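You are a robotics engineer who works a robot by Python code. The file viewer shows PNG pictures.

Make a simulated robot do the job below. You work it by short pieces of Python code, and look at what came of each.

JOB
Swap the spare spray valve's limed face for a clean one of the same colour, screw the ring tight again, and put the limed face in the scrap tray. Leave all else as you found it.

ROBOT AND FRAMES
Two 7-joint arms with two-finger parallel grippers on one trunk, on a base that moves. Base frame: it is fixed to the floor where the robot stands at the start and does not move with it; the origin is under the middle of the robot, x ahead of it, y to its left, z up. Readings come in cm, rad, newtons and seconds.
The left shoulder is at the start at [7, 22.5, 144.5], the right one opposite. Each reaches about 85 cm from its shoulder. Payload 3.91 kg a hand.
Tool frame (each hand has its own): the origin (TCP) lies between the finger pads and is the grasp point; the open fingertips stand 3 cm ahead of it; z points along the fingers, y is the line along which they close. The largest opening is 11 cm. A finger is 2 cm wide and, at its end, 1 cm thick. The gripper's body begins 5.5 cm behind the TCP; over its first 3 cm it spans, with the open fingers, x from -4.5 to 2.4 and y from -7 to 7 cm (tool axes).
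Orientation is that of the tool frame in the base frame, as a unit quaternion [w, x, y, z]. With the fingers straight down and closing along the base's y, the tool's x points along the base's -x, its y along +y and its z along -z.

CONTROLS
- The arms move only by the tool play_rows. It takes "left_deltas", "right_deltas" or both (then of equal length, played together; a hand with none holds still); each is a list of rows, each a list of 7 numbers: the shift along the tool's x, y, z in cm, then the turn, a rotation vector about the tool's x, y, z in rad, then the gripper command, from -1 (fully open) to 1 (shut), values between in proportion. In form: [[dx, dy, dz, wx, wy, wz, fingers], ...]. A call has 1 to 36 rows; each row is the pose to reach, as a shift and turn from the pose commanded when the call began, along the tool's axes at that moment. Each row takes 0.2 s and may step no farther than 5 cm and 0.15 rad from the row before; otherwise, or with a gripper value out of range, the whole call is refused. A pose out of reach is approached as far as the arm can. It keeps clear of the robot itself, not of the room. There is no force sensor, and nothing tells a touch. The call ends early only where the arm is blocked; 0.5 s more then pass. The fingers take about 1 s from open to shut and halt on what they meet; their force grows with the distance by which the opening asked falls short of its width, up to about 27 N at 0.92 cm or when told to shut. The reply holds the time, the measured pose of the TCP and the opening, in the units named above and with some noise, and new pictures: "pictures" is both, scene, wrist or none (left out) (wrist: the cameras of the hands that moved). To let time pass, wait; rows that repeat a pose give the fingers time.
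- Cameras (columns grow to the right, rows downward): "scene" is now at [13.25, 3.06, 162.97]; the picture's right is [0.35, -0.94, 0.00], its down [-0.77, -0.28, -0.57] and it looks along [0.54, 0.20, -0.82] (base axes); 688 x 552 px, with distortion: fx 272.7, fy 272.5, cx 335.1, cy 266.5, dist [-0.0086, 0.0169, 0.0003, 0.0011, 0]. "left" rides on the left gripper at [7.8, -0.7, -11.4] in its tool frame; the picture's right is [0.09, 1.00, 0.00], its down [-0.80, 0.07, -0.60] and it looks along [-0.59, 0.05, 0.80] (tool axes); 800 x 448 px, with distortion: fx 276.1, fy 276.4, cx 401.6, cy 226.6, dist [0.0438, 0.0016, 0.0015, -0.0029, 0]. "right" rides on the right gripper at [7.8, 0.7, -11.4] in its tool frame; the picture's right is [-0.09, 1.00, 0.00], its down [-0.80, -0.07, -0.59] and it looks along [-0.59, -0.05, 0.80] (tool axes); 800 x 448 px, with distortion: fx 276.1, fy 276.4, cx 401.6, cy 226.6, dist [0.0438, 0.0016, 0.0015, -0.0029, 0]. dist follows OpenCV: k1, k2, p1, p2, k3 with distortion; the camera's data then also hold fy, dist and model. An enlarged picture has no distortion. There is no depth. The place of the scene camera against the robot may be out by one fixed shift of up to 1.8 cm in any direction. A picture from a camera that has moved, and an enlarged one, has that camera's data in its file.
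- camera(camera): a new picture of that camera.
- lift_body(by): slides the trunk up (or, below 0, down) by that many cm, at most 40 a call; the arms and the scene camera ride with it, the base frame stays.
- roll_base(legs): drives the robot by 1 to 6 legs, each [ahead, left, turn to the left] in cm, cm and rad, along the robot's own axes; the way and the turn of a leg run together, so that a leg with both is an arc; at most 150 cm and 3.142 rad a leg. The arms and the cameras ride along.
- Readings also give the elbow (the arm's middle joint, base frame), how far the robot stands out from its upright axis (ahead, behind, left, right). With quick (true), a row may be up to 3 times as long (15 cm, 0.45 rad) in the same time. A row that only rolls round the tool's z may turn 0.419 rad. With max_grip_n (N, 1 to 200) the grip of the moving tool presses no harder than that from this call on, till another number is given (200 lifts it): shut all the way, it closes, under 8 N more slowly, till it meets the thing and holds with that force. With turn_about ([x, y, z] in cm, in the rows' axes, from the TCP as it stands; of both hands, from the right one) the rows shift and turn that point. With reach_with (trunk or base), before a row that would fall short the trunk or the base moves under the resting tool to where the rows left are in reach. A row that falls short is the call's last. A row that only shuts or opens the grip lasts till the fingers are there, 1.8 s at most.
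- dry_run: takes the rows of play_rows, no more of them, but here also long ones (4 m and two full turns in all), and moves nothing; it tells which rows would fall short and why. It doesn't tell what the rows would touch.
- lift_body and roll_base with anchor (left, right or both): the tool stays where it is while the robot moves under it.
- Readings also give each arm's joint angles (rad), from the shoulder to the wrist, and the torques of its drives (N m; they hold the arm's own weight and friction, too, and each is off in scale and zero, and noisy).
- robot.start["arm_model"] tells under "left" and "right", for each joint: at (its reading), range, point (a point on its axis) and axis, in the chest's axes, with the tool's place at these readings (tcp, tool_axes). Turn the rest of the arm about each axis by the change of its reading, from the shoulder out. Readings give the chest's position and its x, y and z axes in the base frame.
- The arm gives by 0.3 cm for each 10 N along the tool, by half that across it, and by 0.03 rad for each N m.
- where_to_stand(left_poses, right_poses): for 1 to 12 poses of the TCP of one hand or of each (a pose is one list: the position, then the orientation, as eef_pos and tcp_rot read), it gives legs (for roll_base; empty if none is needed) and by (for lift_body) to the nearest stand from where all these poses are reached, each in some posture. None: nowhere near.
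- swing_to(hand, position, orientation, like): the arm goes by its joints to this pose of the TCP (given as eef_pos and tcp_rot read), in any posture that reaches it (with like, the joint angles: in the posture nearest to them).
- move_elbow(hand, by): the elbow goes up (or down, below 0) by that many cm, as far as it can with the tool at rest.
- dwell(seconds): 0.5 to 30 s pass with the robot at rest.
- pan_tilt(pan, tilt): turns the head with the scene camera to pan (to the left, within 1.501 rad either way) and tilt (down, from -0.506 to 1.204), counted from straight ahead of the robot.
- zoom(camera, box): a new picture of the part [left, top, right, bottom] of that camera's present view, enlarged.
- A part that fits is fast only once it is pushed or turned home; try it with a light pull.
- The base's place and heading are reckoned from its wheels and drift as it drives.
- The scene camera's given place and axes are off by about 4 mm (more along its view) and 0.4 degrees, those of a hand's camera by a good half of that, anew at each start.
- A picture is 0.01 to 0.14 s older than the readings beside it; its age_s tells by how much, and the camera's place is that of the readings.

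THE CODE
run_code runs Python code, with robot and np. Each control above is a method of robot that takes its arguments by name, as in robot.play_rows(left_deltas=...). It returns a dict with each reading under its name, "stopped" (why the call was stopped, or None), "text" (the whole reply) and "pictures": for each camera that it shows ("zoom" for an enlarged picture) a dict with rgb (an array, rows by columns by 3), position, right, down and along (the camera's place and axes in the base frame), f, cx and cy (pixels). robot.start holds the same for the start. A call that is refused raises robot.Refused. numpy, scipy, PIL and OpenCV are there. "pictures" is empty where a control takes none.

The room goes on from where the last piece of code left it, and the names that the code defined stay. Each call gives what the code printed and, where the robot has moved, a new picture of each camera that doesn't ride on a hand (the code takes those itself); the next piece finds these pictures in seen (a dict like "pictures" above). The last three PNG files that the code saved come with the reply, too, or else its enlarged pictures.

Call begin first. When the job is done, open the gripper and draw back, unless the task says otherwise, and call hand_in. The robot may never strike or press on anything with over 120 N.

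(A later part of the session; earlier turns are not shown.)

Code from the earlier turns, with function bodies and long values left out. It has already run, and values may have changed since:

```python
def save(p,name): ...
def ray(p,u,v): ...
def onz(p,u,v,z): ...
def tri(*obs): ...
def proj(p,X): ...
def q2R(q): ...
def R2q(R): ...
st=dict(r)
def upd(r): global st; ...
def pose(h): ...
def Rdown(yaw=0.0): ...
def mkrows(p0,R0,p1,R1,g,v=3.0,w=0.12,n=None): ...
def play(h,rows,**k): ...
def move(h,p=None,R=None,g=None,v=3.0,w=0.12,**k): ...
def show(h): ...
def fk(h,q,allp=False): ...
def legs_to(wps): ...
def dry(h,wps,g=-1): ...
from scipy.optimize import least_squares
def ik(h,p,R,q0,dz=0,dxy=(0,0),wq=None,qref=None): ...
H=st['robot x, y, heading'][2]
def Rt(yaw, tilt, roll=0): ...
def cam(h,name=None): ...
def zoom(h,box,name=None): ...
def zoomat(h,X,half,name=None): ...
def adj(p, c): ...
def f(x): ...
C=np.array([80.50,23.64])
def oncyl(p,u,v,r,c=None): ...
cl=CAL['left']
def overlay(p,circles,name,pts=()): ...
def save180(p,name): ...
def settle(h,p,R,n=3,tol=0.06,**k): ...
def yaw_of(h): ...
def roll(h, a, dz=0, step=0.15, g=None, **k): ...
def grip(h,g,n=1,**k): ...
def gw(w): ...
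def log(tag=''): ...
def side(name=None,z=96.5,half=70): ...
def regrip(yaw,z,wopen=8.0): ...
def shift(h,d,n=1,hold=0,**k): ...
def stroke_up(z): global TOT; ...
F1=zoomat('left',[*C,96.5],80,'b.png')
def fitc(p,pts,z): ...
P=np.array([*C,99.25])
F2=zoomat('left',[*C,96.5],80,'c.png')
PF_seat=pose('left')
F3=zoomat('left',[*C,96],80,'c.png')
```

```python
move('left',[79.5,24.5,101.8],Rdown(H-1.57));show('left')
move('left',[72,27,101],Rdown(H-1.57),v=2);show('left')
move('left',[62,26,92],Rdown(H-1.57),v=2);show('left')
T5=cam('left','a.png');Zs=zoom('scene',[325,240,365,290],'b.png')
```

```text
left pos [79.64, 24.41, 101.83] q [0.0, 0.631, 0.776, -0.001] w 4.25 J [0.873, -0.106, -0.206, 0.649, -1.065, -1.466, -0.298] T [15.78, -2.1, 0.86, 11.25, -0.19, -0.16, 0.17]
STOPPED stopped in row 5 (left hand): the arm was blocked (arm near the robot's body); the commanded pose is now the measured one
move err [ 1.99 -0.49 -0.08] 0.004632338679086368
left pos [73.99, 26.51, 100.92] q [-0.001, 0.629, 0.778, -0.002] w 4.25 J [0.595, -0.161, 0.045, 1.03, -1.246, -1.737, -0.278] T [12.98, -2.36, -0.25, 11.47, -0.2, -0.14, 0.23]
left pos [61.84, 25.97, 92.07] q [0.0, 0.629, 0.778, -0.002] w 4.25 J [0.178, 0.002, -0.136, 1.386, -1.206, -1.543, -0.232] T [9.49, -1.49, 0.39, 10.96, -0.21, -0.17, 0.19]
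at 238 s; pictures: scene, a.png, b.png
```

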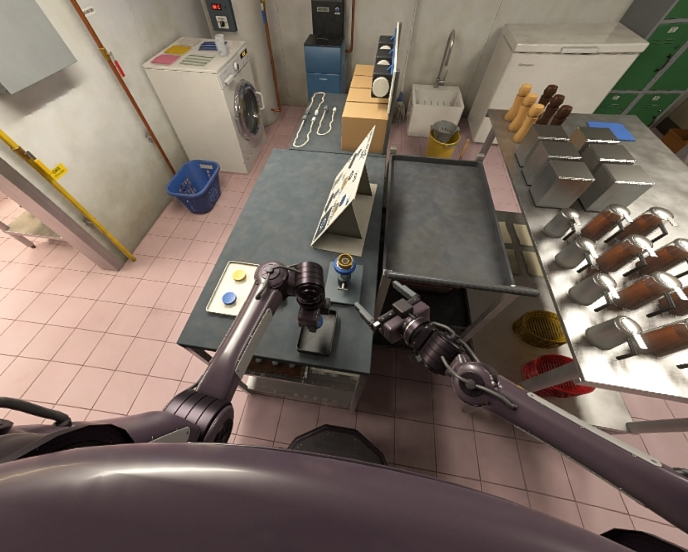

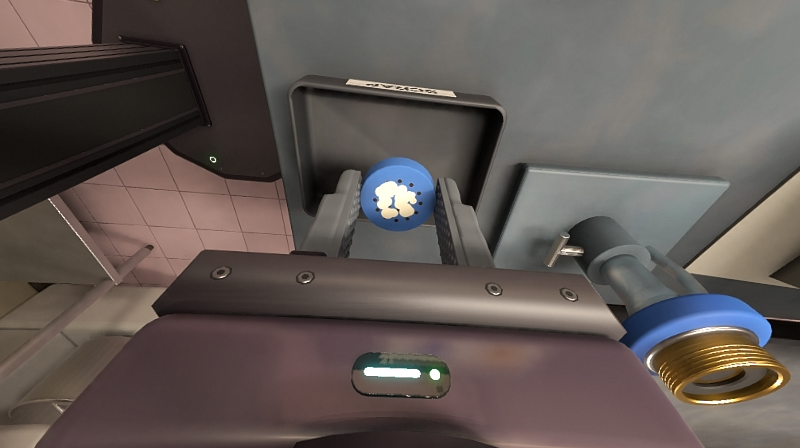

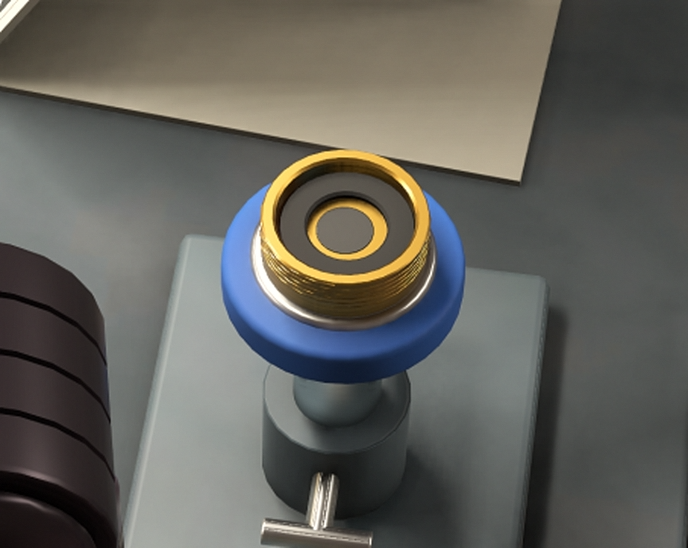

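```python
_upd=upd
def upd(r):
    global st
    if 'left_eef_pos' in r: st=r
    if r.get('stopped'): raise RuntimeError('STOPPED '+str(r['stopped']))
    return r
t5=adj(T5,cl)
print([onz(t5,u,v,84.9) for u,v in[(290,82),(507,107),(472,215),(302,215)]])
def lower(h,step=0.3,n=12,thr=0.08):
    for i in range(n):
        z0=pose(h)[0][2];shift(h,[0,0,-step],1,1);log()
        if z0-pose(h)[0][2]<thr and i>0:return True
    return False
move('left',[61.6,25.7,87.2],Rdown(H-1.57),v=1.2);log();cam('left','a.png')
print(lower('left',0.25,10))
cam('left','b.png')
```

```text
[array([54.175, 28.864, 84.9  ]), array([67.28 , 31.482, 84.9  ]), array([68.799, 23.37 , 84.9  ]), array([55.642, 19.301, 84.9  ])]
 p [61.43 25.43 87.36] yaw -1.569 w 4.25 T [9.55, -0.7, 1.36, 11.05, -0.17, -0.14, 0.21] j5 -0.99
 p [61.47 25.62 87.13] yaw -1.569 w 4.25 T [9.26, 0.08, 1.35, 11.37, -0.01, -0.08, 0.14] j5 -0.977
 p [61.48 25.57 86.78] yaw -1.569 w 4.25 T [9.47, 0.03, 1.24, 11.48, 0.01, -0.05, 0.18] j5 -0.965
 p [61.58 25.61 86.54] yaw -1.569 w 4.25 T [9.38, -0.45, 1.57, 11.34, -0.02, -0.06, 0.16] j5 -0.951
 p [61.53 25.63 86.38] yaw -1.569 w 4.25 T [9.48, -0.01, 1.4, 11.05, -0.04, -0.05, 0.17] j5 -0.948
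 p [61.5  25.55 86.14] yaw -1.569 w 4.25 T [9.31, -0.95, 1.4, 11.17, -0.03, -0.14, 0.21] j5 -0.934
 p [61.69 25.52 85.87] yaw -1.569 w 4.25 T [8.97, 0.07, 1.2, 10.46, 0.07, -0.01, 0.15] j5 -0.925
 p [61.69 25.51 85.86] yaw -1.569 w 4.25 T [7.95, 0.0, 1.12, 7.78, 0.08, 0.01, 0.13] j5 -0.922
True
at 244 s; pictures: scene, a.png, b.png
```

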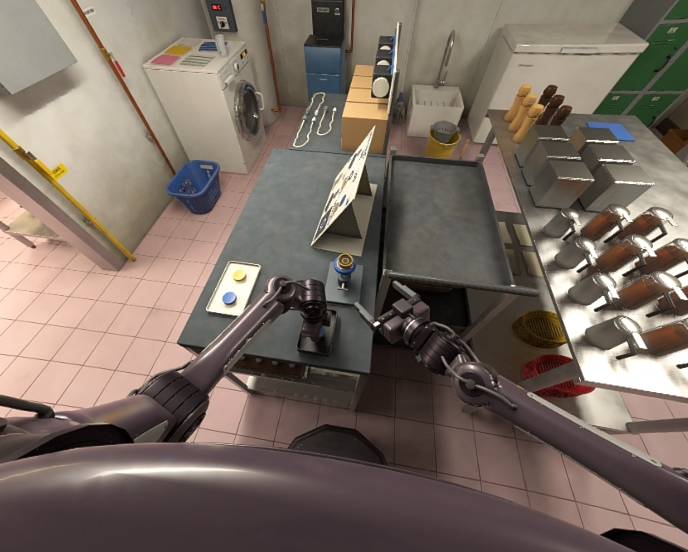

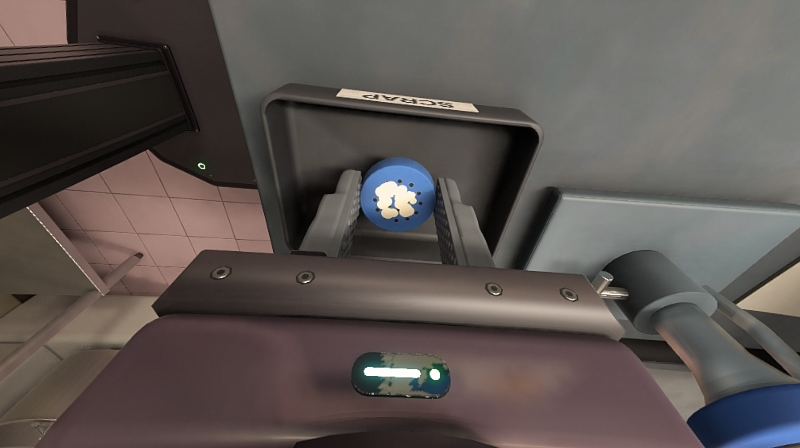

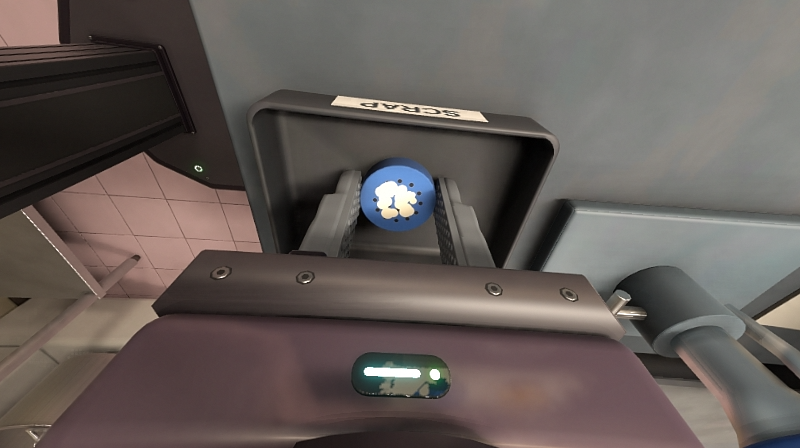

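```python
shift('left',[0,0,0.2],1,1)
grip('left',gw(6.5),4);log()
move('left',[61.6,25.7,91],Rdown(H-1.57),v=1.5);cam('left','a.png')
move('left',[62,45,91],Rdown(H-1.0),v=3)
move('left',[61.4,56.6,89.5],Rdown(H),v=3);settle('left',np.array([61.4,56.6,89.5]),Rdown(H),tol=0.2);show('left')
N1=zoomat('left',[61.4,56.6,83.6],80,'b.png')
move('left',[61.4,56.6,89.5],Rdown(H-1.4));upd(robot.dwell(seconds=0.5));show('left')
N2=zoomat('left',[61.4,56.6,83.6],80,'c.png')
```

```text
p [61.43 25.6  85.8 ] yaw -1.567 w 6.52 T [9.13, -0.23, 1.64, 10.6, -0.06, -0.09, 0.17] j5 -0.913
left pos [61.29, 56.52, 89.58] q [0.002, -0.104, 0.995, -0.001] w 6.52 J [0.312, 0.246, 0.37, 1.051, -0.653, -1.391, 0.209] T [10.18, 5.86, 0.95, 11.92, -0.14, -0.13, 0.2]
left pos [61.49, 56.67, 89.44] q [-0.003, 0.558, 0.83, 0.001] w 6.52 J [0.421, 0.466, 0.049, 0.878, -1.101, -1.126, -0.59] T [11.07, 6.36, 2.13, 10.03, -0.06, -0.1, 0.23]
at 256 s; pictures: scene, a.png, b.png, c.png
```

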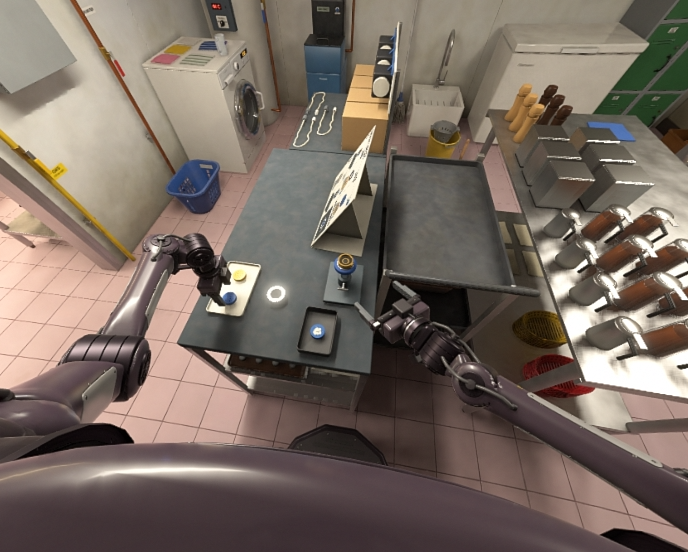

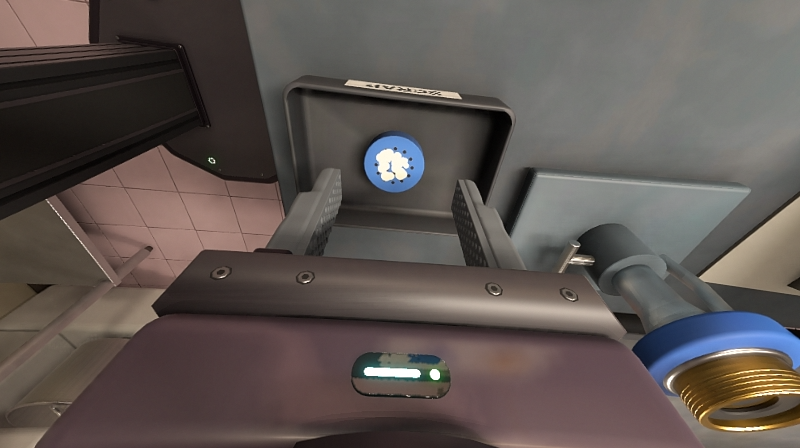

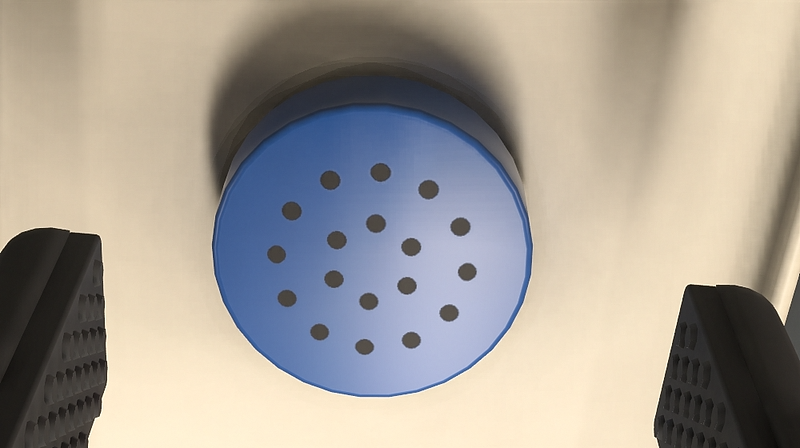

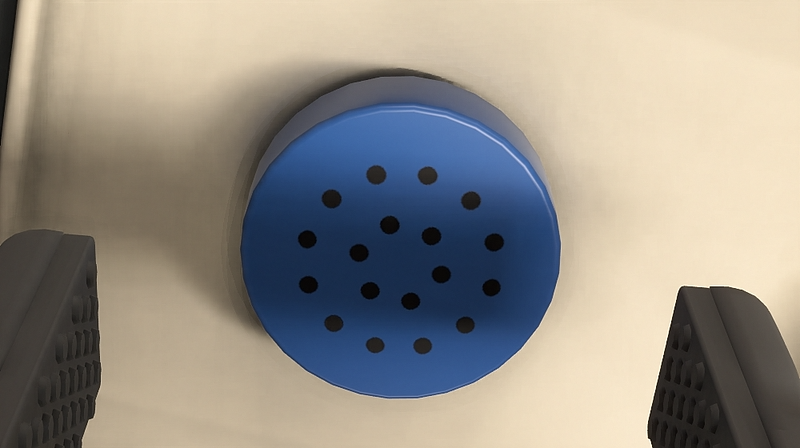

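```python
n1,n2=adj(N1,cl),adj(N2,cl)
h1=[(380,172),(428,189),(460,227),(467,272),(449,313),(411,340),(364,347),(319,332),(287,298),(276,254),(291,211),(330,180)]
h2=[(376,175),(427,175),(471,200),(494,242),(491,287),(465,325),(422,345),(375,345),(334,323),(308,285),(307,239),(331,199)]
for z in(83.5,83.7,83.9):print(z,fitc(n1,h1,z),fitc(n2,h2,z),fitc(n1,[(213,250),(533,250),(372,397),(372,101)],z))
print('old face holes',fitc(adj(F1,cl),[(390,168),(441,186),(475,225),(482,272),(463,315),(423,345),(374,352),(292,302),(281,256)],97.07))
print('old in hand',fitc(adj(F2,cl),[(407,160),(465,178),(503,220),(511,271),(489,317),(444,348),(389,356),(296,303),(283,254)],97.07),PF_seat[0])
```

```text
83.5 (array([61.785, 56.585,  1.329]), np.float64(0.007546184647947429)) (array([61.805, 56.393,  1.33 ]), np.float64(0.007737212044298225)) (array([61.725, 56.585,  2.22 ]), np.float64(0.009784965578216731))
83.7 (array([61.689, 56.563,  1.314]), np.float64(0.007460212202385241)) (array([61.762, 56.479,  1.315]), np.float64(0.007649725325185708)) (array([61.63 , 56.562,  2.194]), np.float64(0.009673487074640441))
83.9 (array([61.594, 56.54 ,  1.299]), np.float64(0.0073742397572869045)) (array([61.719, 56.564,  1.3  ]), np.float64(0.007562238606435345)) (array([61.536, 56.54 ,  2.169]), np.float64(0.009562008568887226))
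old face holes (array([80.524, 23.68 ,  1.312]), np.float64(0.006003799882080552))
old in hand (array([80.346, 23.839,  1.309]), np.float64(0.005733832977627085)) [80.41 23.71 99.17]
at 256 s; pictures: none, as the robot has not moved
```

```python
P=np.array([61.70,56.52,87.5]);move('left',P,Rdown(H-1.4),v=1);settle('left',P,Rdown(H-1.4),tol=0.1)
P=np.array([61.70,56.52,85.9]);move('left',P,Rdown(H-1.4),v=0.6);print(settle('left',P,Rdown(H-1.4),tol=0.08));log()
grip('left',1,3,max_grip_n=12);log()
shift('left',[0,0,4],6);log()
move('left',[62,55,91],Rdown(H));log()
N3=zoomat('left',pose('left')[0]+[0,0,-2.1],80,'a.png');cam('left','b.png')
```

```text
[-0.02 -0.06 -0.05]
 p [61.68 56.46 85.85] yaw -1.404 w 6.52 T [11.55, 6.27, 1.77, 9.45, 0.01, -0.1, 0.17] j5 -0.932
 p [61.76 56.56 85.95] yaw -1.404 w 4.21 T [10.74, 6.07, 2.02, 9.78, -0.06, -0.03, 0.17] j5 -0.935
 p [61.56 56.67 89.83] yaw -1.404 w 4.21 T [11.42, 6.46, 2.16, 9.98, -0.05, -0.15, 0.13] j5 -1.121
 p [61.97 54.77 91.12] yaw -0.001 w 4.21 T [10.32, 5.38, 0.52, 11.77, -0.03, -0.04, 0.17] j5 -0.703
at 269 s; pictures: scene, a.png, b.png
```

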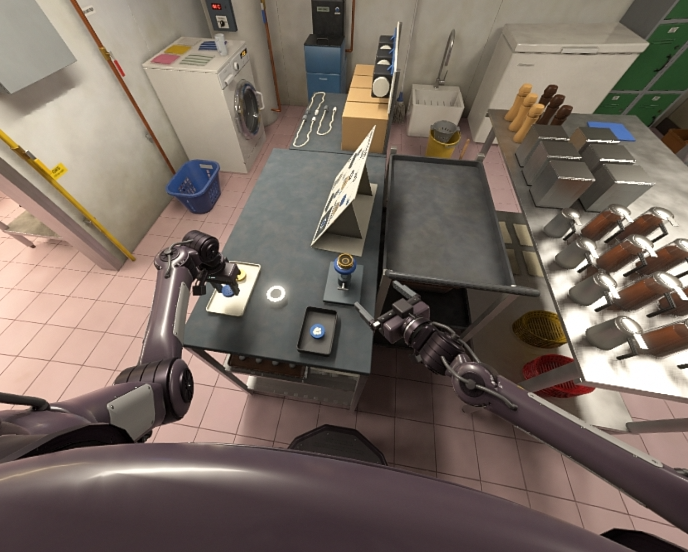

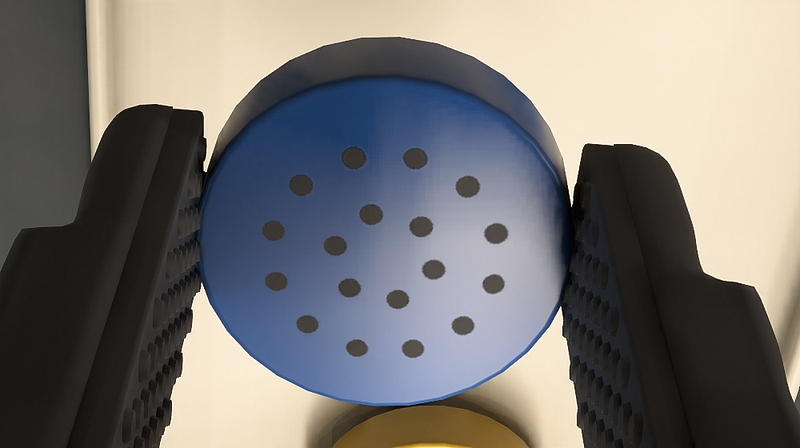

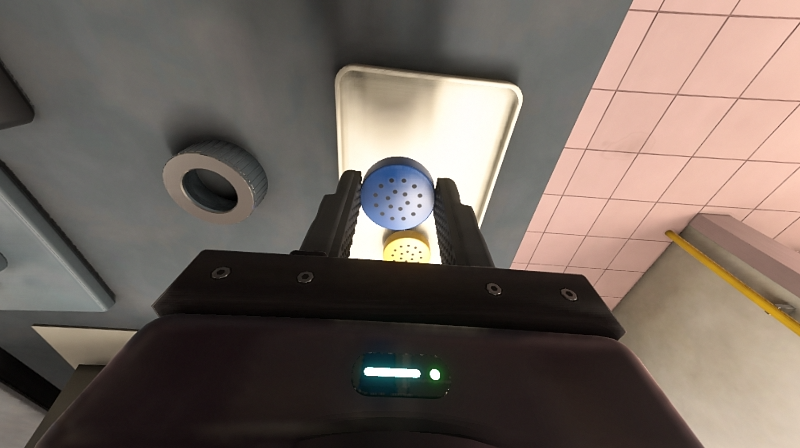

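```python
def toolcam(p):
    # the same picture with the camera given in the tool frame (nominal mount)
    q=dict(p);q['position']=np.array([7.8,-0.7,-11.4])
    al=np.array([-0.59,0.05,0.80]);ri=np.array([0.09,1.0,0]);al/=np.linalg.norm(al);ri-=al*(ri@al);ri/=np.linalg.norm(ri)
    q['along'],q['right'],q['down']=al,ri,np.cross(al,ri);return adj(q,cl)
hold=[(407,160),(465,178),(503,220),(511,271),(489,317),(444,348),(389,356),(296,303),(283,254)]
hnew=[(354,158),(415,158),(468,186),(496,233),(493,284),(463,325),(413,348),(357,348),(307,324),(276,281),(273,231),(301,185)]
print(fitc(toolcam(F2),hold,2.1),fitc(toolcam(N3),hnew,2.1),fitc(toolcam(N3),hnew,2.2))
move('left',[70,47,94],Rdown(H),v=2.5);upd(robot.move_elbow(hand='left',by=-1.0));show('left')
move('left',[76,40,99],Rdown(H),v=2);show('left')
move('left',[79.5,33,101.8],Rdown(H),v=2);show('left')
move('left',[*C,101.8],Rdown(H),v=2)
P=np.array([80.45,23.68,100.4]);move('left',P,Rdown(H),v=0.7);print(settle('left',P,Rdown(H),tol=0.08));log()
side('a.png',97,70);N4=zoomat('left',[*C,96],80,'b.png')
```

```text
(array([-0.111, -0.003,  1.301]), np.float64(0.0070812445175507666)) (array([-0.032, -0.012,  1.292]), np.float64(0.0031553036450038263)) (array([-0.092, -0.008,  1.302]), np.float64(0.0031786839963519053))
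left pos [70.07, 47.33, 93.99] q [0.003, -0.106, 0.994, 0.0] w 4.21 J [0.435, 0.098, 0.169, 1.086, -0.342, -1.518, 0.148] T [11.83, 3.2, 0.03, 12.43, 0.03, -0.05, 0.21]
move err [-0.03 -0.32 -0.27] 0.006874762135087919
left pos [75.97, 39.68, 98.73] q [-0.003, -0.103, 0.995, 0.001] w 4.21 J [0.579, 0.007, 0.021, 1.023, -0.265, -1.606, 0.237] T [13.87, 0.29, 0.17, 12.35, -0.17, -0.07, 0.14]
left pos [79.57, 33.13, 101.86] q [0.001, -0.107, 0.994, 0.001] w 4.21 J [0.679, -0.08, -0.08, 0.946, -0.197, -1.627, 0.311] T [14.72, -0.61, 0.13, 12.5, -0.2, -0.12, 0.13]
[ 0.13 -0.13 -0.05]
 p [ 80.58  23.55 100.35] yaw -0.003 w 4.21 T [14.15, -3.26, 0.16, 12.21, -0.21, -0.09, 0.13] j5 -0.119
at 279 s; pictures: scene, a.png, b.png
```

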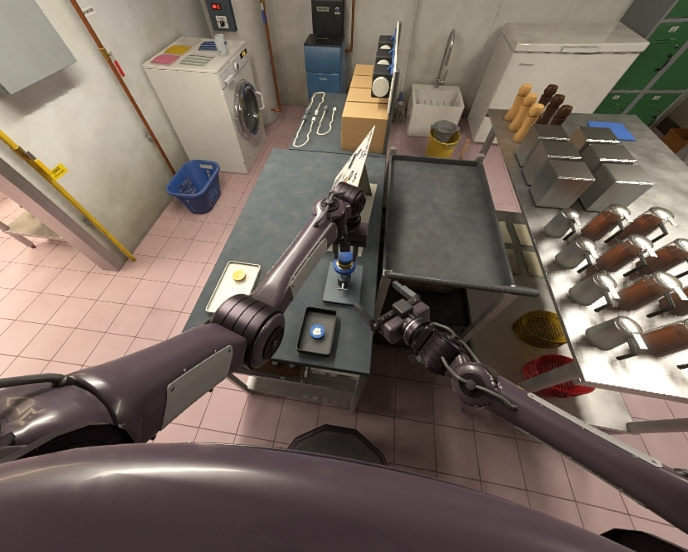

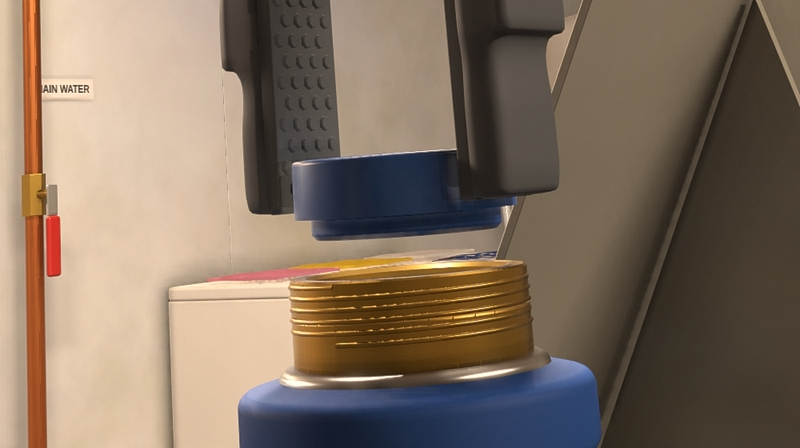

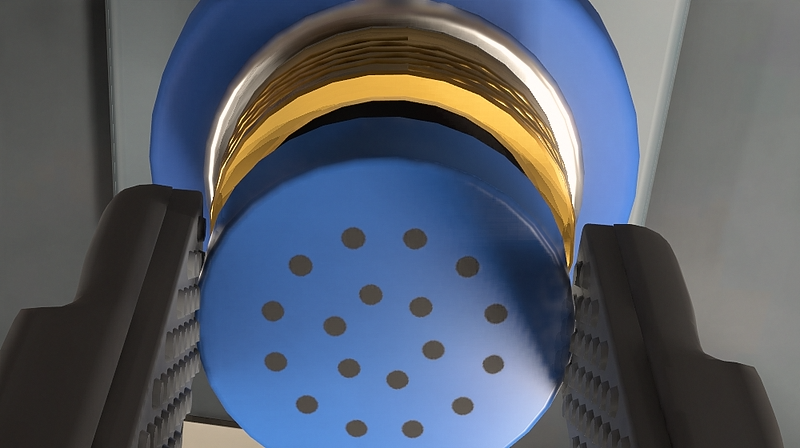

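```python
def rim_edges(p,x0,x1,y0,y1,step=12):
    im=p['rgb'].astype(int);out=[];inn=[]
    m=(im[...,0]>190)&(im[...,1]>140)&(im[...,0]-im[...,2]>90)
    for u in range(x0,x1,step):
        vs=np.nonzero(m[y0:y1,u])[0]
        if len(vs)>8:
            runs=np.split(vs,np.nonzero(np.diff(vs)>1)[0]+1);rr=max(runs,key=len)
            out.append((u,y0+rr[0]-0.5));inn.append((u,y0+rr[-1]+0.5))
    return out,inn
o,i=rim_edges(N4,260,540,60,220);print(fitc(toolcam(N4),o,4.48),fitc(toolcam(N4),i,4.48))
o,i=rim_edges(F3,270,520,60,220);print(fitc(toolcam(F3),o,6.3),fitc(toolcam(F3),i,6.3))
overlay(toolcam(N4),[((-0.09,0),2.28,4.48,'red'),((-0.09,0),1.92,4.48,'lime')],'a.png')
```

```text
(array([-0.168,  0.061,  2.31 ]), np.float64(0.032134736784231066)) (array([-0.564, -0.013,  2.411]), np.float64(0.028533609810557525))
(array([ 0.179, -0.024,  1.952]), np.float64(0.07949224502828423)) (array([-0.227, -0.191,  2.12 ]), np.float64(0.07294605456211523))
at 279 s; pictures: a.png
```

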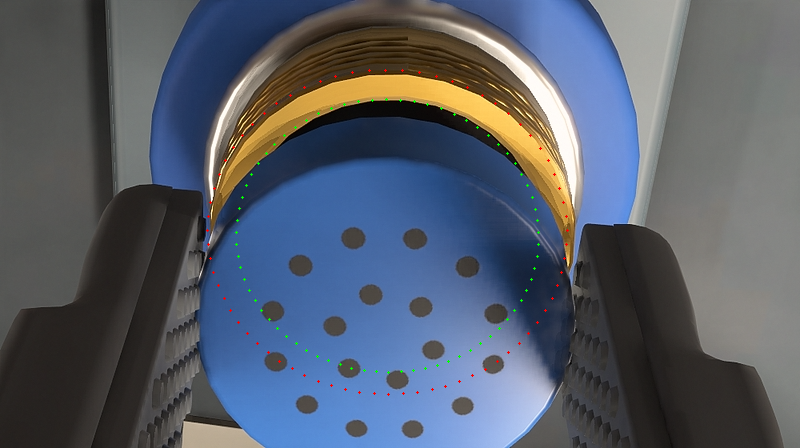

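```python
play('left',[[-0.04,0.06,0.4,0,0,0,1]]*2);log()
for i in range(4):
    shift('left',[0,0,-0.2],1,1);log()
    if st['left_joint torques'][3]<10.3:break
side('a.png',96.5,70);N5=zoomat('left',[*C,96.5],80,'b.png')
```

```text
p [ 80.44  23.51 100.09] yaw -0.001 w 4.21 T [15.03, -3.19, -0.03, 11.75, -0.02, 0.0, 0.19] j5 -0.119
 p [80.53 23.71 99.91] yaw -0.001 w 4.21 T [14.61, -3.08, 0.08, 12.66, -0.07, -0.06, 0.18] j5 -0.117
 p [80.47 23.65 99.67] yaw -0.001 w 4.21 T [14.94, -3.17, -0.04, 12.31, -0.01, -0.08, 0.2] j5 -0.117
 p [80.48 23.64 99.64] yaw -0.003 w 4.21 T [14.75, -3.11, 0.04, 11.2, -0.1, 0.06, 0.13] j5 -0.115
 p [80.34 23.6  99.24] yaw -0.005 w 4.21 T [13.23, -2.4, 0.16, 11.13, -0.25, 0.04, 0.11] j5 -0.115
at 282 s; pictures: scene, a.png, b.png
```

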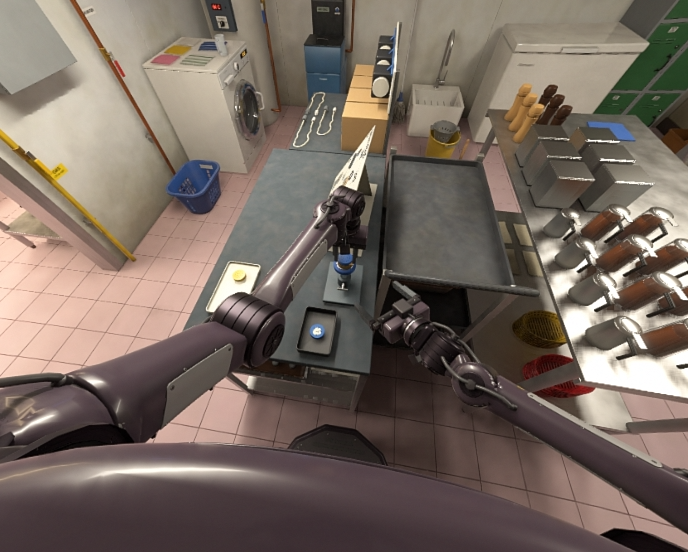

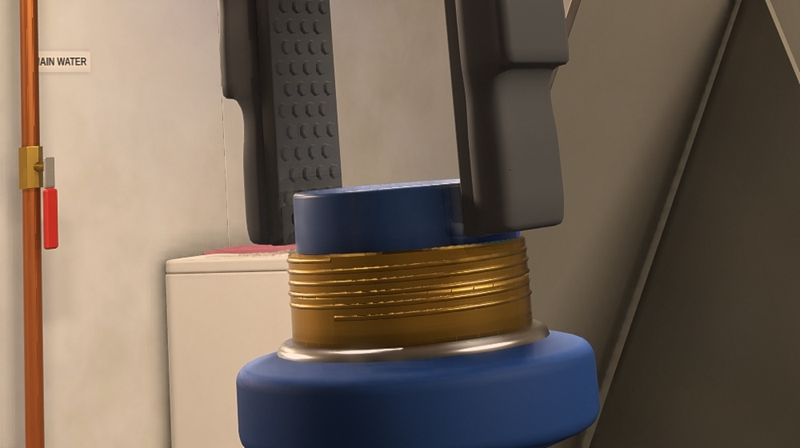

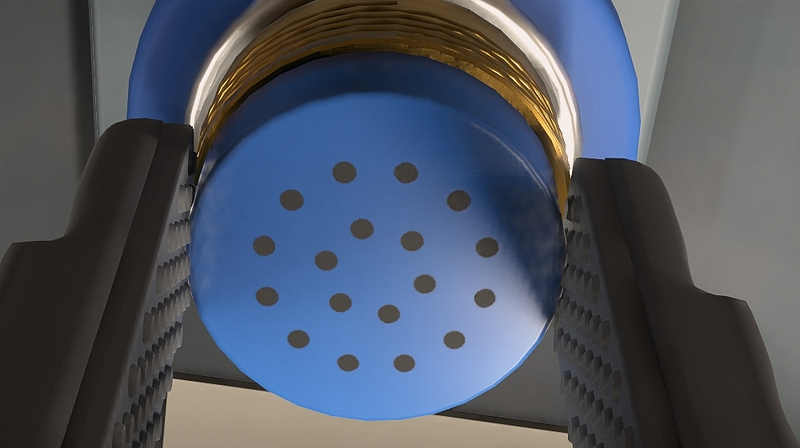

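```python
shift('left',[0,0,-0.12],1,1);log()
shift('left',[0,0,0.1],1,0)
grip('left',gw(7.5),4);log()
move('left',[*C,101.9],Rdown(H),v=0.8);log()
sN=side('a.png',96.5,70);N6=zoomat('left',[*C,96.5],80,'b.png')
```

```text
p [80.34 23.6  99.24] yaw -0.005 w 4.21 T [12.47, -2.19, 0.07, 10.62, -0.15, -0.12, 0.18] j5 -0.115
 p [80.45 23.71 99.25] yaw -0.003 w 7.49 T [14.17, -3.0, -0.09, 12.52, -0.08, -0.13, 0.19] j5 -0.115
 p [ 80.5   23.4  101.83] yaw -0.003 w 7.49 T [14.72, -2.58, 0.17, 11.77, -0.11, -0.04, 0.17] j5 -0.115
at 286 s; pictures: scene, a.png, b.png
```

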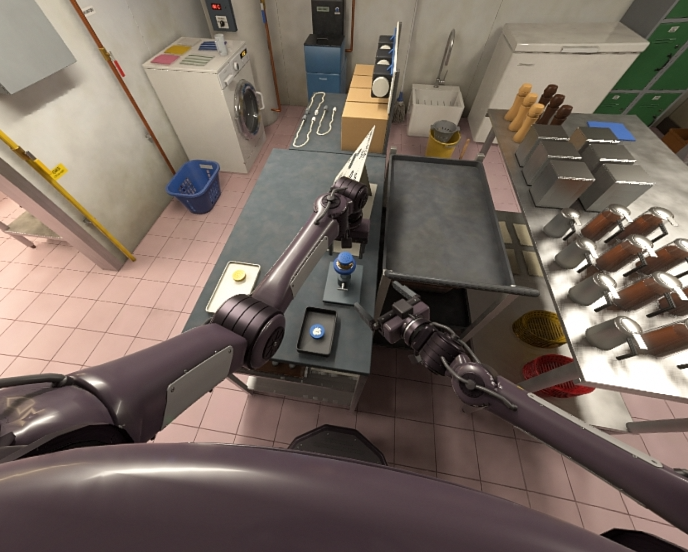

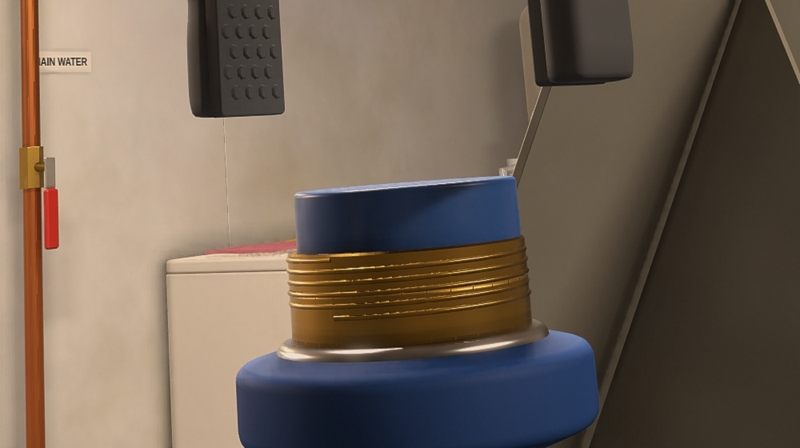

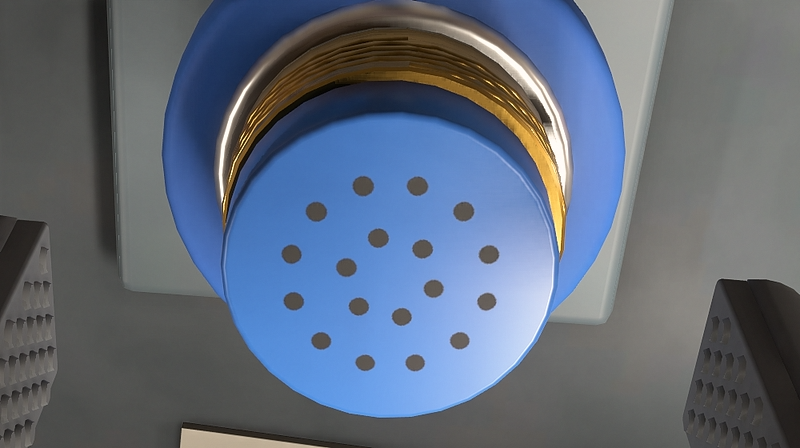

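```python
grip('left',gw(8.5),2)
move('left',[79,33,101.8],Rdown(H),v=2)
move('left',[76,40,99],Rdown(H),v=2)
P=np.array([68.15,42.5,89.5]);move('left',P,Rdown(H),v=2);settle('left',P,Rdown(H),tol=0.15);show('left')
Q1=zoomat('left',[68.1,42.5,84.7],90,'a.png')
```

```text
move err [-0.06  0.34 -0.33] 0.004526453476720019
move err [ 0.29 -0.37  0.07] 0.006577609127709389
left pos [68.11, 42.49, 89.56] q [0.0, -0.103, 0.995, 0.0] w 8.52 J [0.328, 0.061, 0.077, 1.114, -0.272, -1.438, 0.169] T [11.34, 1.88, 0.19, 11.75, -0.21, -0.15, 0.16]
at 294 s; pictures: scene, a.png
```

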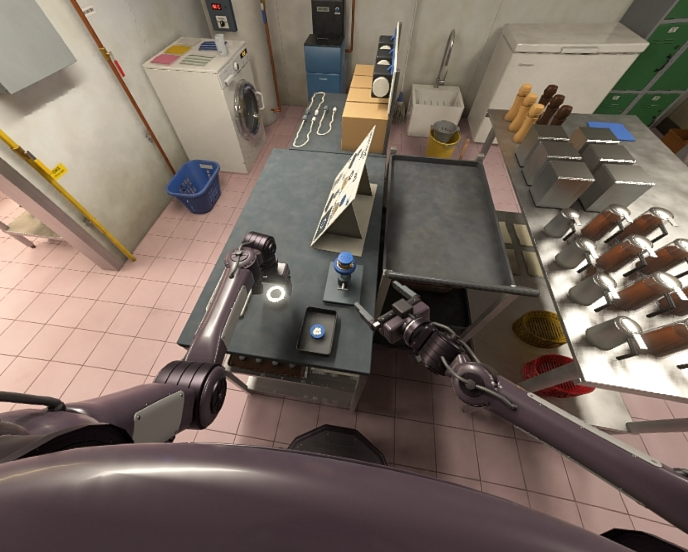

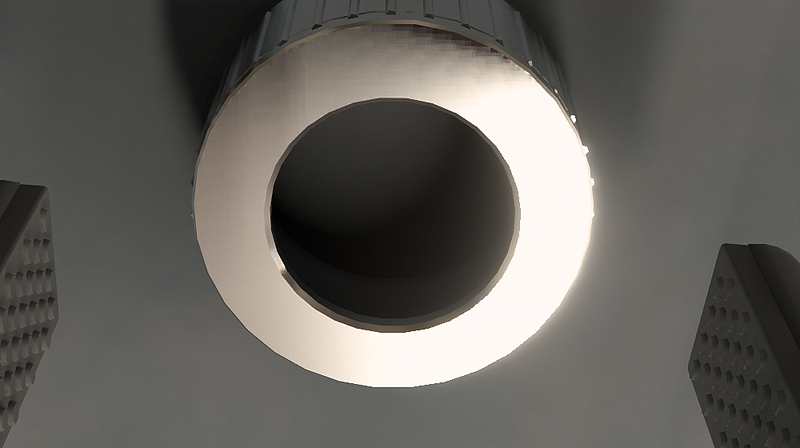

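```python
pts=[(194,205),(593,210),(393,388),(393,22),(250,332),(540,330)]
for z in(84.5,84.7,84.9):print(z,fitc(adj(Q1,cl),pts,z))
c,_=fitc(adj(Q1,cl),pts,84.7)
P=np.array([c[0],c[1],85.3]);move('left',P,Rdown(H),v=1);print(settle('left',P,Rdown(H),tol=0.08));log()
grip('left',gw(6.8),2,max_grip_n=200);grip('left',1,2);log()
shift('left',[0,0,5],6);log()
Q2=zoomat('left',pose('left')[0]+[0,0,-0.8],90,'a.png')
```

```text
84.5 (array([67.869, 42.607,  2.91 ]), np.float64(0.004243571314421768))
84.7 (array([67.776, 42.58 ,  2.875]), np.float64(0.00419218663246701))
84.9 (array([67.682, 42.553,  2.84 ]), np.float64(0.004140801950355932))
[-0.046 -0.11  -0.12 ]
 p [67.73 42.47 85.18] yaw -0.003 w 8.52 T [11.3, 1.95, 0.4, 11.55, -0.16, -0.07, 0.16] j5 -0.243
 p [67.77 42.48 85.21] yaw -0.003 w 5.72 T [11.7, 1.28, 0.38, 11.5, -0.14, -0.06, 0.17] j5 -0.241
 p [67.62 42.5  90.17] yaw -0.003 w 5.72 T [11.82, 1.57, 0.07, 12.52, 0.03, -0.15, 0.25] j5 -0.276
at 301 s; pictures: scene, a.png
```

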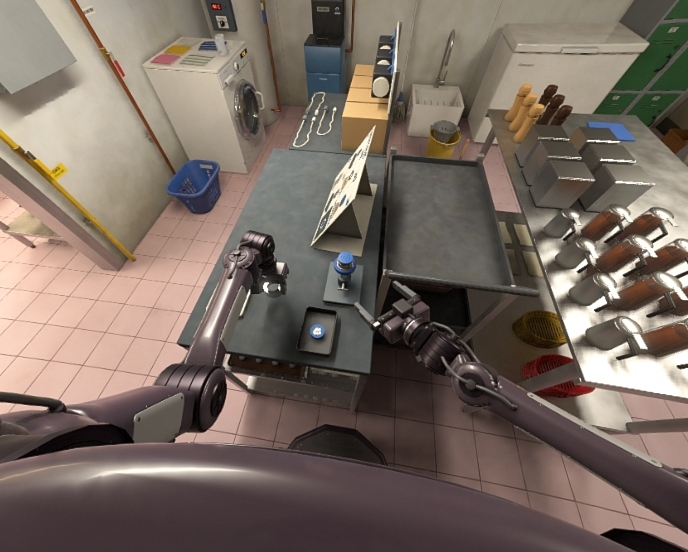

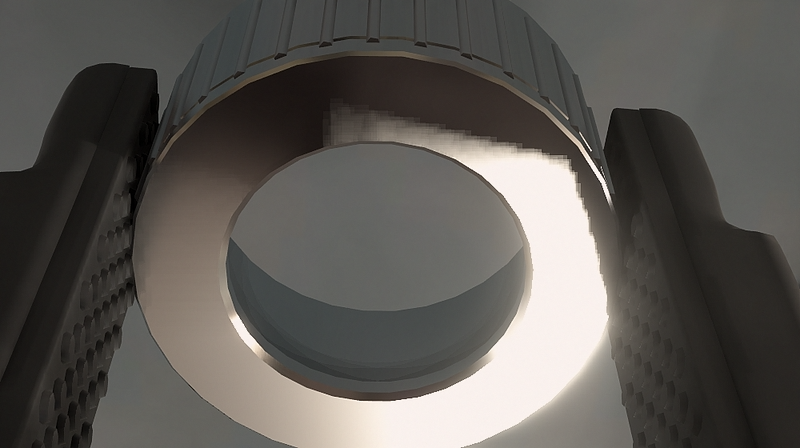

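```python
for z in(0.4,0.55,0.7):print(z,fitc(toolcam(Q2),[(219,270),(533,268),(378,401),(378,140),(265,362),(492,360)],z),fitc(toolcam(Q2),[(133,250),(378,55),(200,397),(565,395),(250,82),(520,88)],z))
move('left',[68,42.5,93],Rdown(H+1.8));show('left')
move('left',[75,39,102.8],Rdown(H+1.8),v=2);show('left')
move('left',[*C,102.8],Rdown(H+1.8),v=2)
P=np.array([*C,101.2]);move('left',P,Rdown(H+1.8),v=0.6);print(settle('left',P,Rdown(H+1.8),tol=0.1));log()
side('a.png',97.5,70);Q3=zoomat('left',[*C,97.5],90,'b.png')
```

```text
0.4 (array([-0.036, -0.004,  1.83 ]), np.float64(0.006489597646581302)) (array([-0.056,  0.046,  2.863]), np.float64(0.022544159929458907))
0.55 (array([-0.14 ,  0.001,  1.853]), np.float64(0.006572123711383604)) (array([-0.159,  0.052,  2.899]), np.float64(0.02283084630806531))
0.7 (array([-0.243,  0.007,  1.877]), np.float64(0.006654649789239908)) (array([-0.263,  0.059,  2.935]), np.float64(0.02311753306796227))
left pos [68.15, 42.48, 92.92] q [0.0, 0.845, -0.534, 0.0] w 5.72 J [0.358, -0.028, 0.007, 1.178, 0.641, -1.524, 1.164] T [12.15, 0.99, -0.39, 12.68, 0.03, -0.15, 0.25]
left pos [74.97, 38.87, 102.89] q [0.001, 0.845, -0.534, -0.001] w 5.72 J [0.583, 0.003, -0.197, 1.133, 0.695, -1.744, 1.276] T [13.89, -0.62, 0.6, 12.5, -0.08, -0.03, 0.14]
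[-0.04  0.01 -0.2 ]
 p [ 80.46  23.65 101.  ] yaw 1.806 w 5.72 T [15.15, -3.37, -0.29, 13.09, 0.0, -0.08, 0.16] j5 0.159
at 313 s; pictures: scene, a.png, b.png
```

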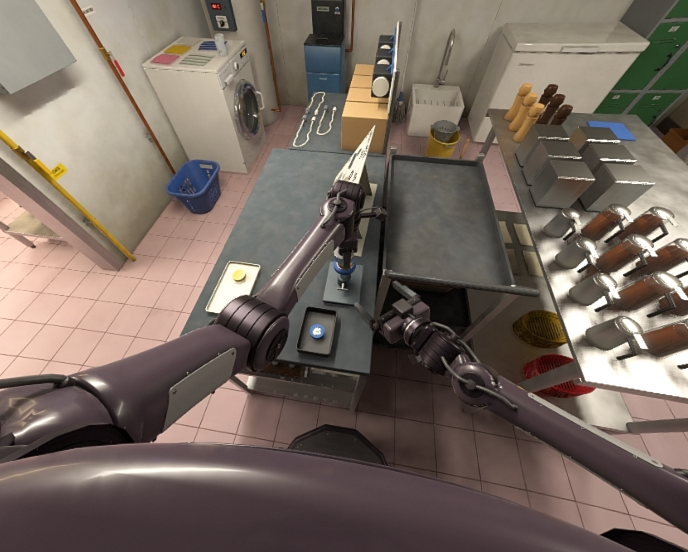

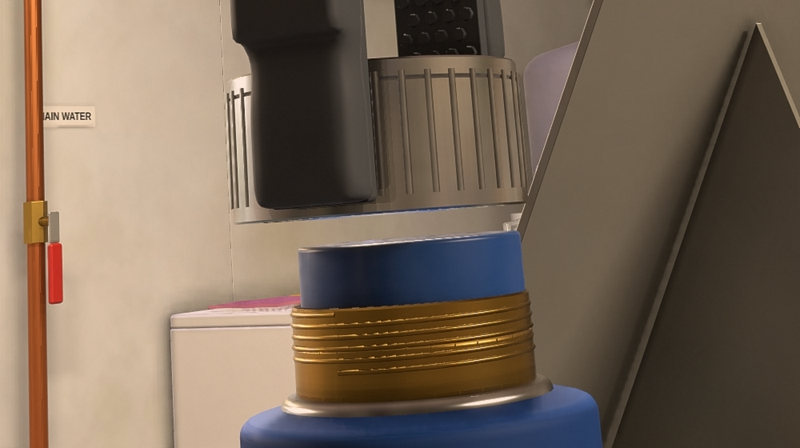

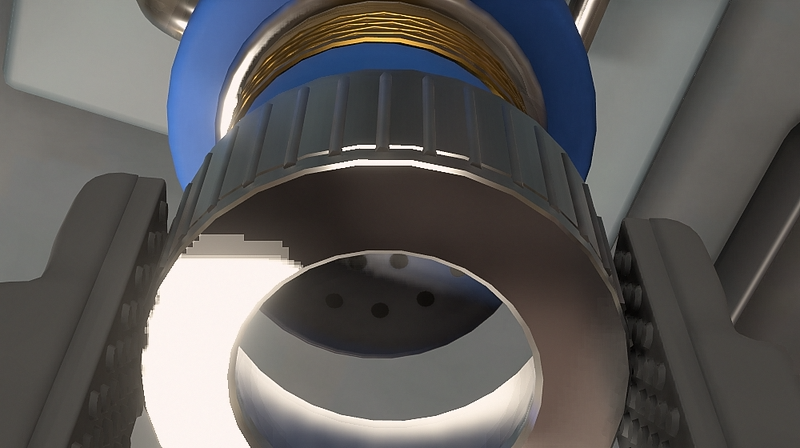

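```python
def fitc_r(p,pts,z,r):
    X=np.array([onz(p,u,v,z)[:2] for u,v in pts])
    s=least_squares(lambda x:np.linalg.norm(X-x,axis=1)-r,[0,0] if abs(X.mean())<10 else X.mean(0));return s.x,np.abs(s.fun).max()
tq=toolcam(Q3)
print('face far edge',fitc_r(tq,[(375,357),(275,331),(485,322),(320,350),(440,346)],3.93,2.19))
print('face near bottom',fitc_r(tq,[(380,42),(300,62),(460,66),(255,100)],5.13,2.19))
print('holes',fitc_r(tq,[(334,300),(380,310),(425,298)],3.93,1.31))
print('ring inner',fitc(tq,[(228,378),(542,378),(386,250),(290,272),(490,280)],0.6))
overlay(tq,[((-0.15,0),2.19,3.93,'red'),((-0.15,0),2.19,5.13,'lime'),((-0.15,0),3.48,7.2,'yellow'),((-0.15,0),2.95,3.3,'cyan')],'a.png')
Zs=zoom('scene',[325,235,370,290],'b.png')
```

```text
face far edge (array([ 0.259, -0.264]), np.float64(0.04196062633549902))
face near bottom (array([ 0.21, -0.2 ]), np.float64(0.006464125064860493))
holes (array([ 0.237, -0.208]), np.float64(0.0052810803902993975))
ring inner (array([-0.135, -0.003,  1.851]), np.float64(0.026081817352239245))
at 313 s; pictures: a.png, b.png
```

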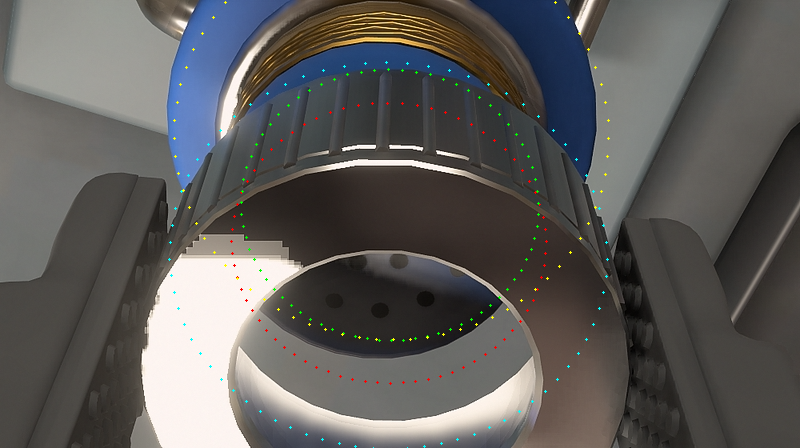

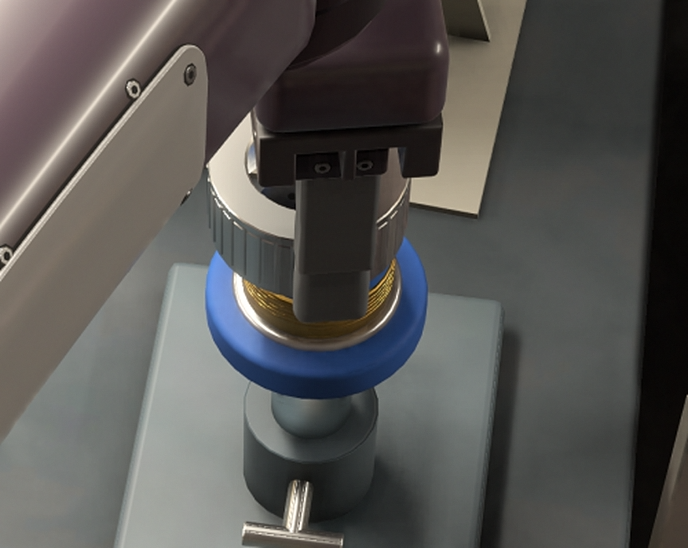

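```python
play('left',[[0.37,-0.2,0.2,0,0,0,1]]*3);log()
side('a.png',97.5,70);Q4=zoomat('left',[*C,97.5],90)
overlay(toolcam(Q4),[((-0.14,0),2.19,3.73,'red'),((-0.14,0),2.19,4.93,'lime'),((-0.14,0),3.48,7.0,'yellow')],'b.png')
```

```text
p [ 80.79  23.44 100.74] yaw 1.806 w 5.72 T [14.88, -2.79, 0.0, 13.09, -0.07, -0.14, 0.16] j5 0.159
at 313 s; pictures: scene, a.png, b.png
```

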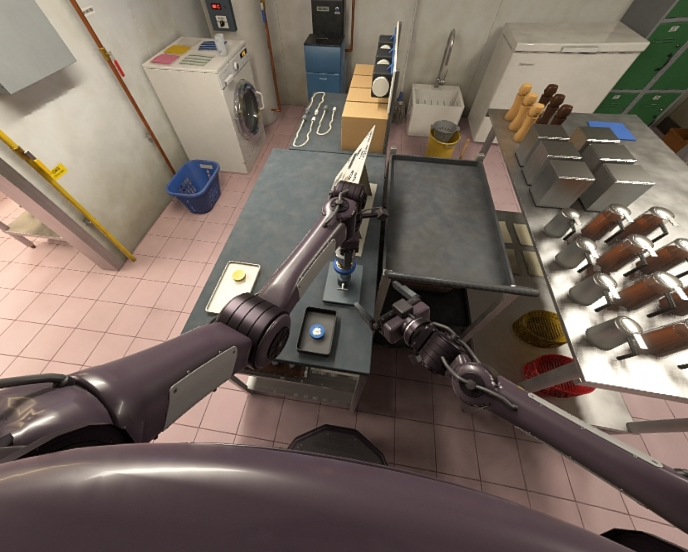

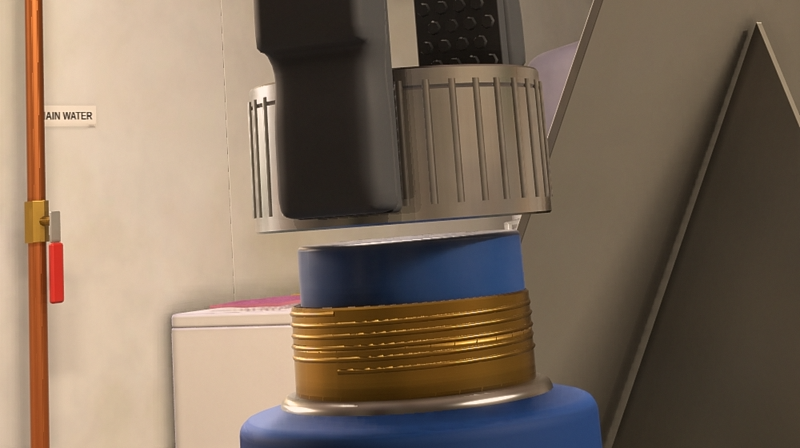

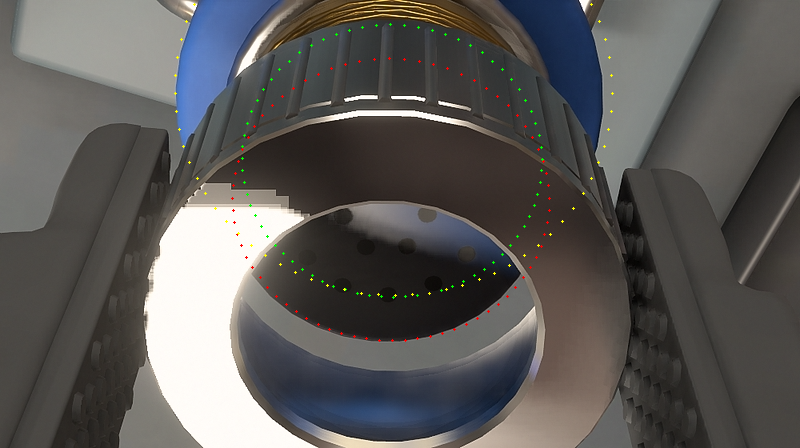

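```python
play('left',[[0.04,-0.02,0.2*(i+1),0,0,0,1] for i in range(4)]+[[0.04,-0.02,0.8,0,0,0,1]]);log();side('a.png',96.5,70)
for i in range(8):
    shift('left',[0,0,-0.2],1,1);log()
    if st['left_joint torques'][3]<10.3:break
side('b.png',96.5,70)
```

```text
p [ 80.84  23.41 100.  ] yaw 1.806 w 5.72 T [14.88, -3.09, -0.12, 13.12, -0.1, -0.06, 0.15] j5 0.157
 p [80.9  23.4  99.83] yaw 1.806 w 5.72 T [15.12, -3.58, -0.35, 12.61, 0.02, -0.07, 0.19] j5 0.157
 p [80.97 23.39 99.7 ] yaw 1.806 w 5.72 T [15.44, -3.2, -0.22, 12.93, -0.01, -0.07, 0.21] j5 0.157
 p [80.89 23.46 99.4 ] yaw 1.806 w 5.72 T [15.33, -3.34, -0.07, 12.64, -0.12, -0.03, 0.14] j5 0.157
 p [80.9  23.32 99.23] yaw 1.806 w 5.72 T [15.02, -3.2, -0.18, 13.01, -0.02, -0.02, 0.14] j5 0.157
 p [80.92 23.27 99.  ] yaw 1.806 w 5.72 T [15.92, -3.82, 0.09, 12.62, -0.21, 0.2, 0.16] j5 0.157
 p [80.73 23.37 98.87] yaw 1.806 w 5.72 T [15.96, -2.61, -0.05, 13.58, -0.06, 0.44, 0.13] j5 0.157
 p [80.74 23.37 98.87] yaw 1.806 w 5.72 T [14.41, -3.36, 0.03, 10.89, -0.18, 0.48, 0.16] j5 0.157
 p [80.74 23.37 98.87] yaw 1.806 w 5.72 T [13.24, -1.74, 0.08, 9.17, -0.17, 0.55, 0.05] j5 0.155
at 319 s; pictures: scene, a.png, b.png
```

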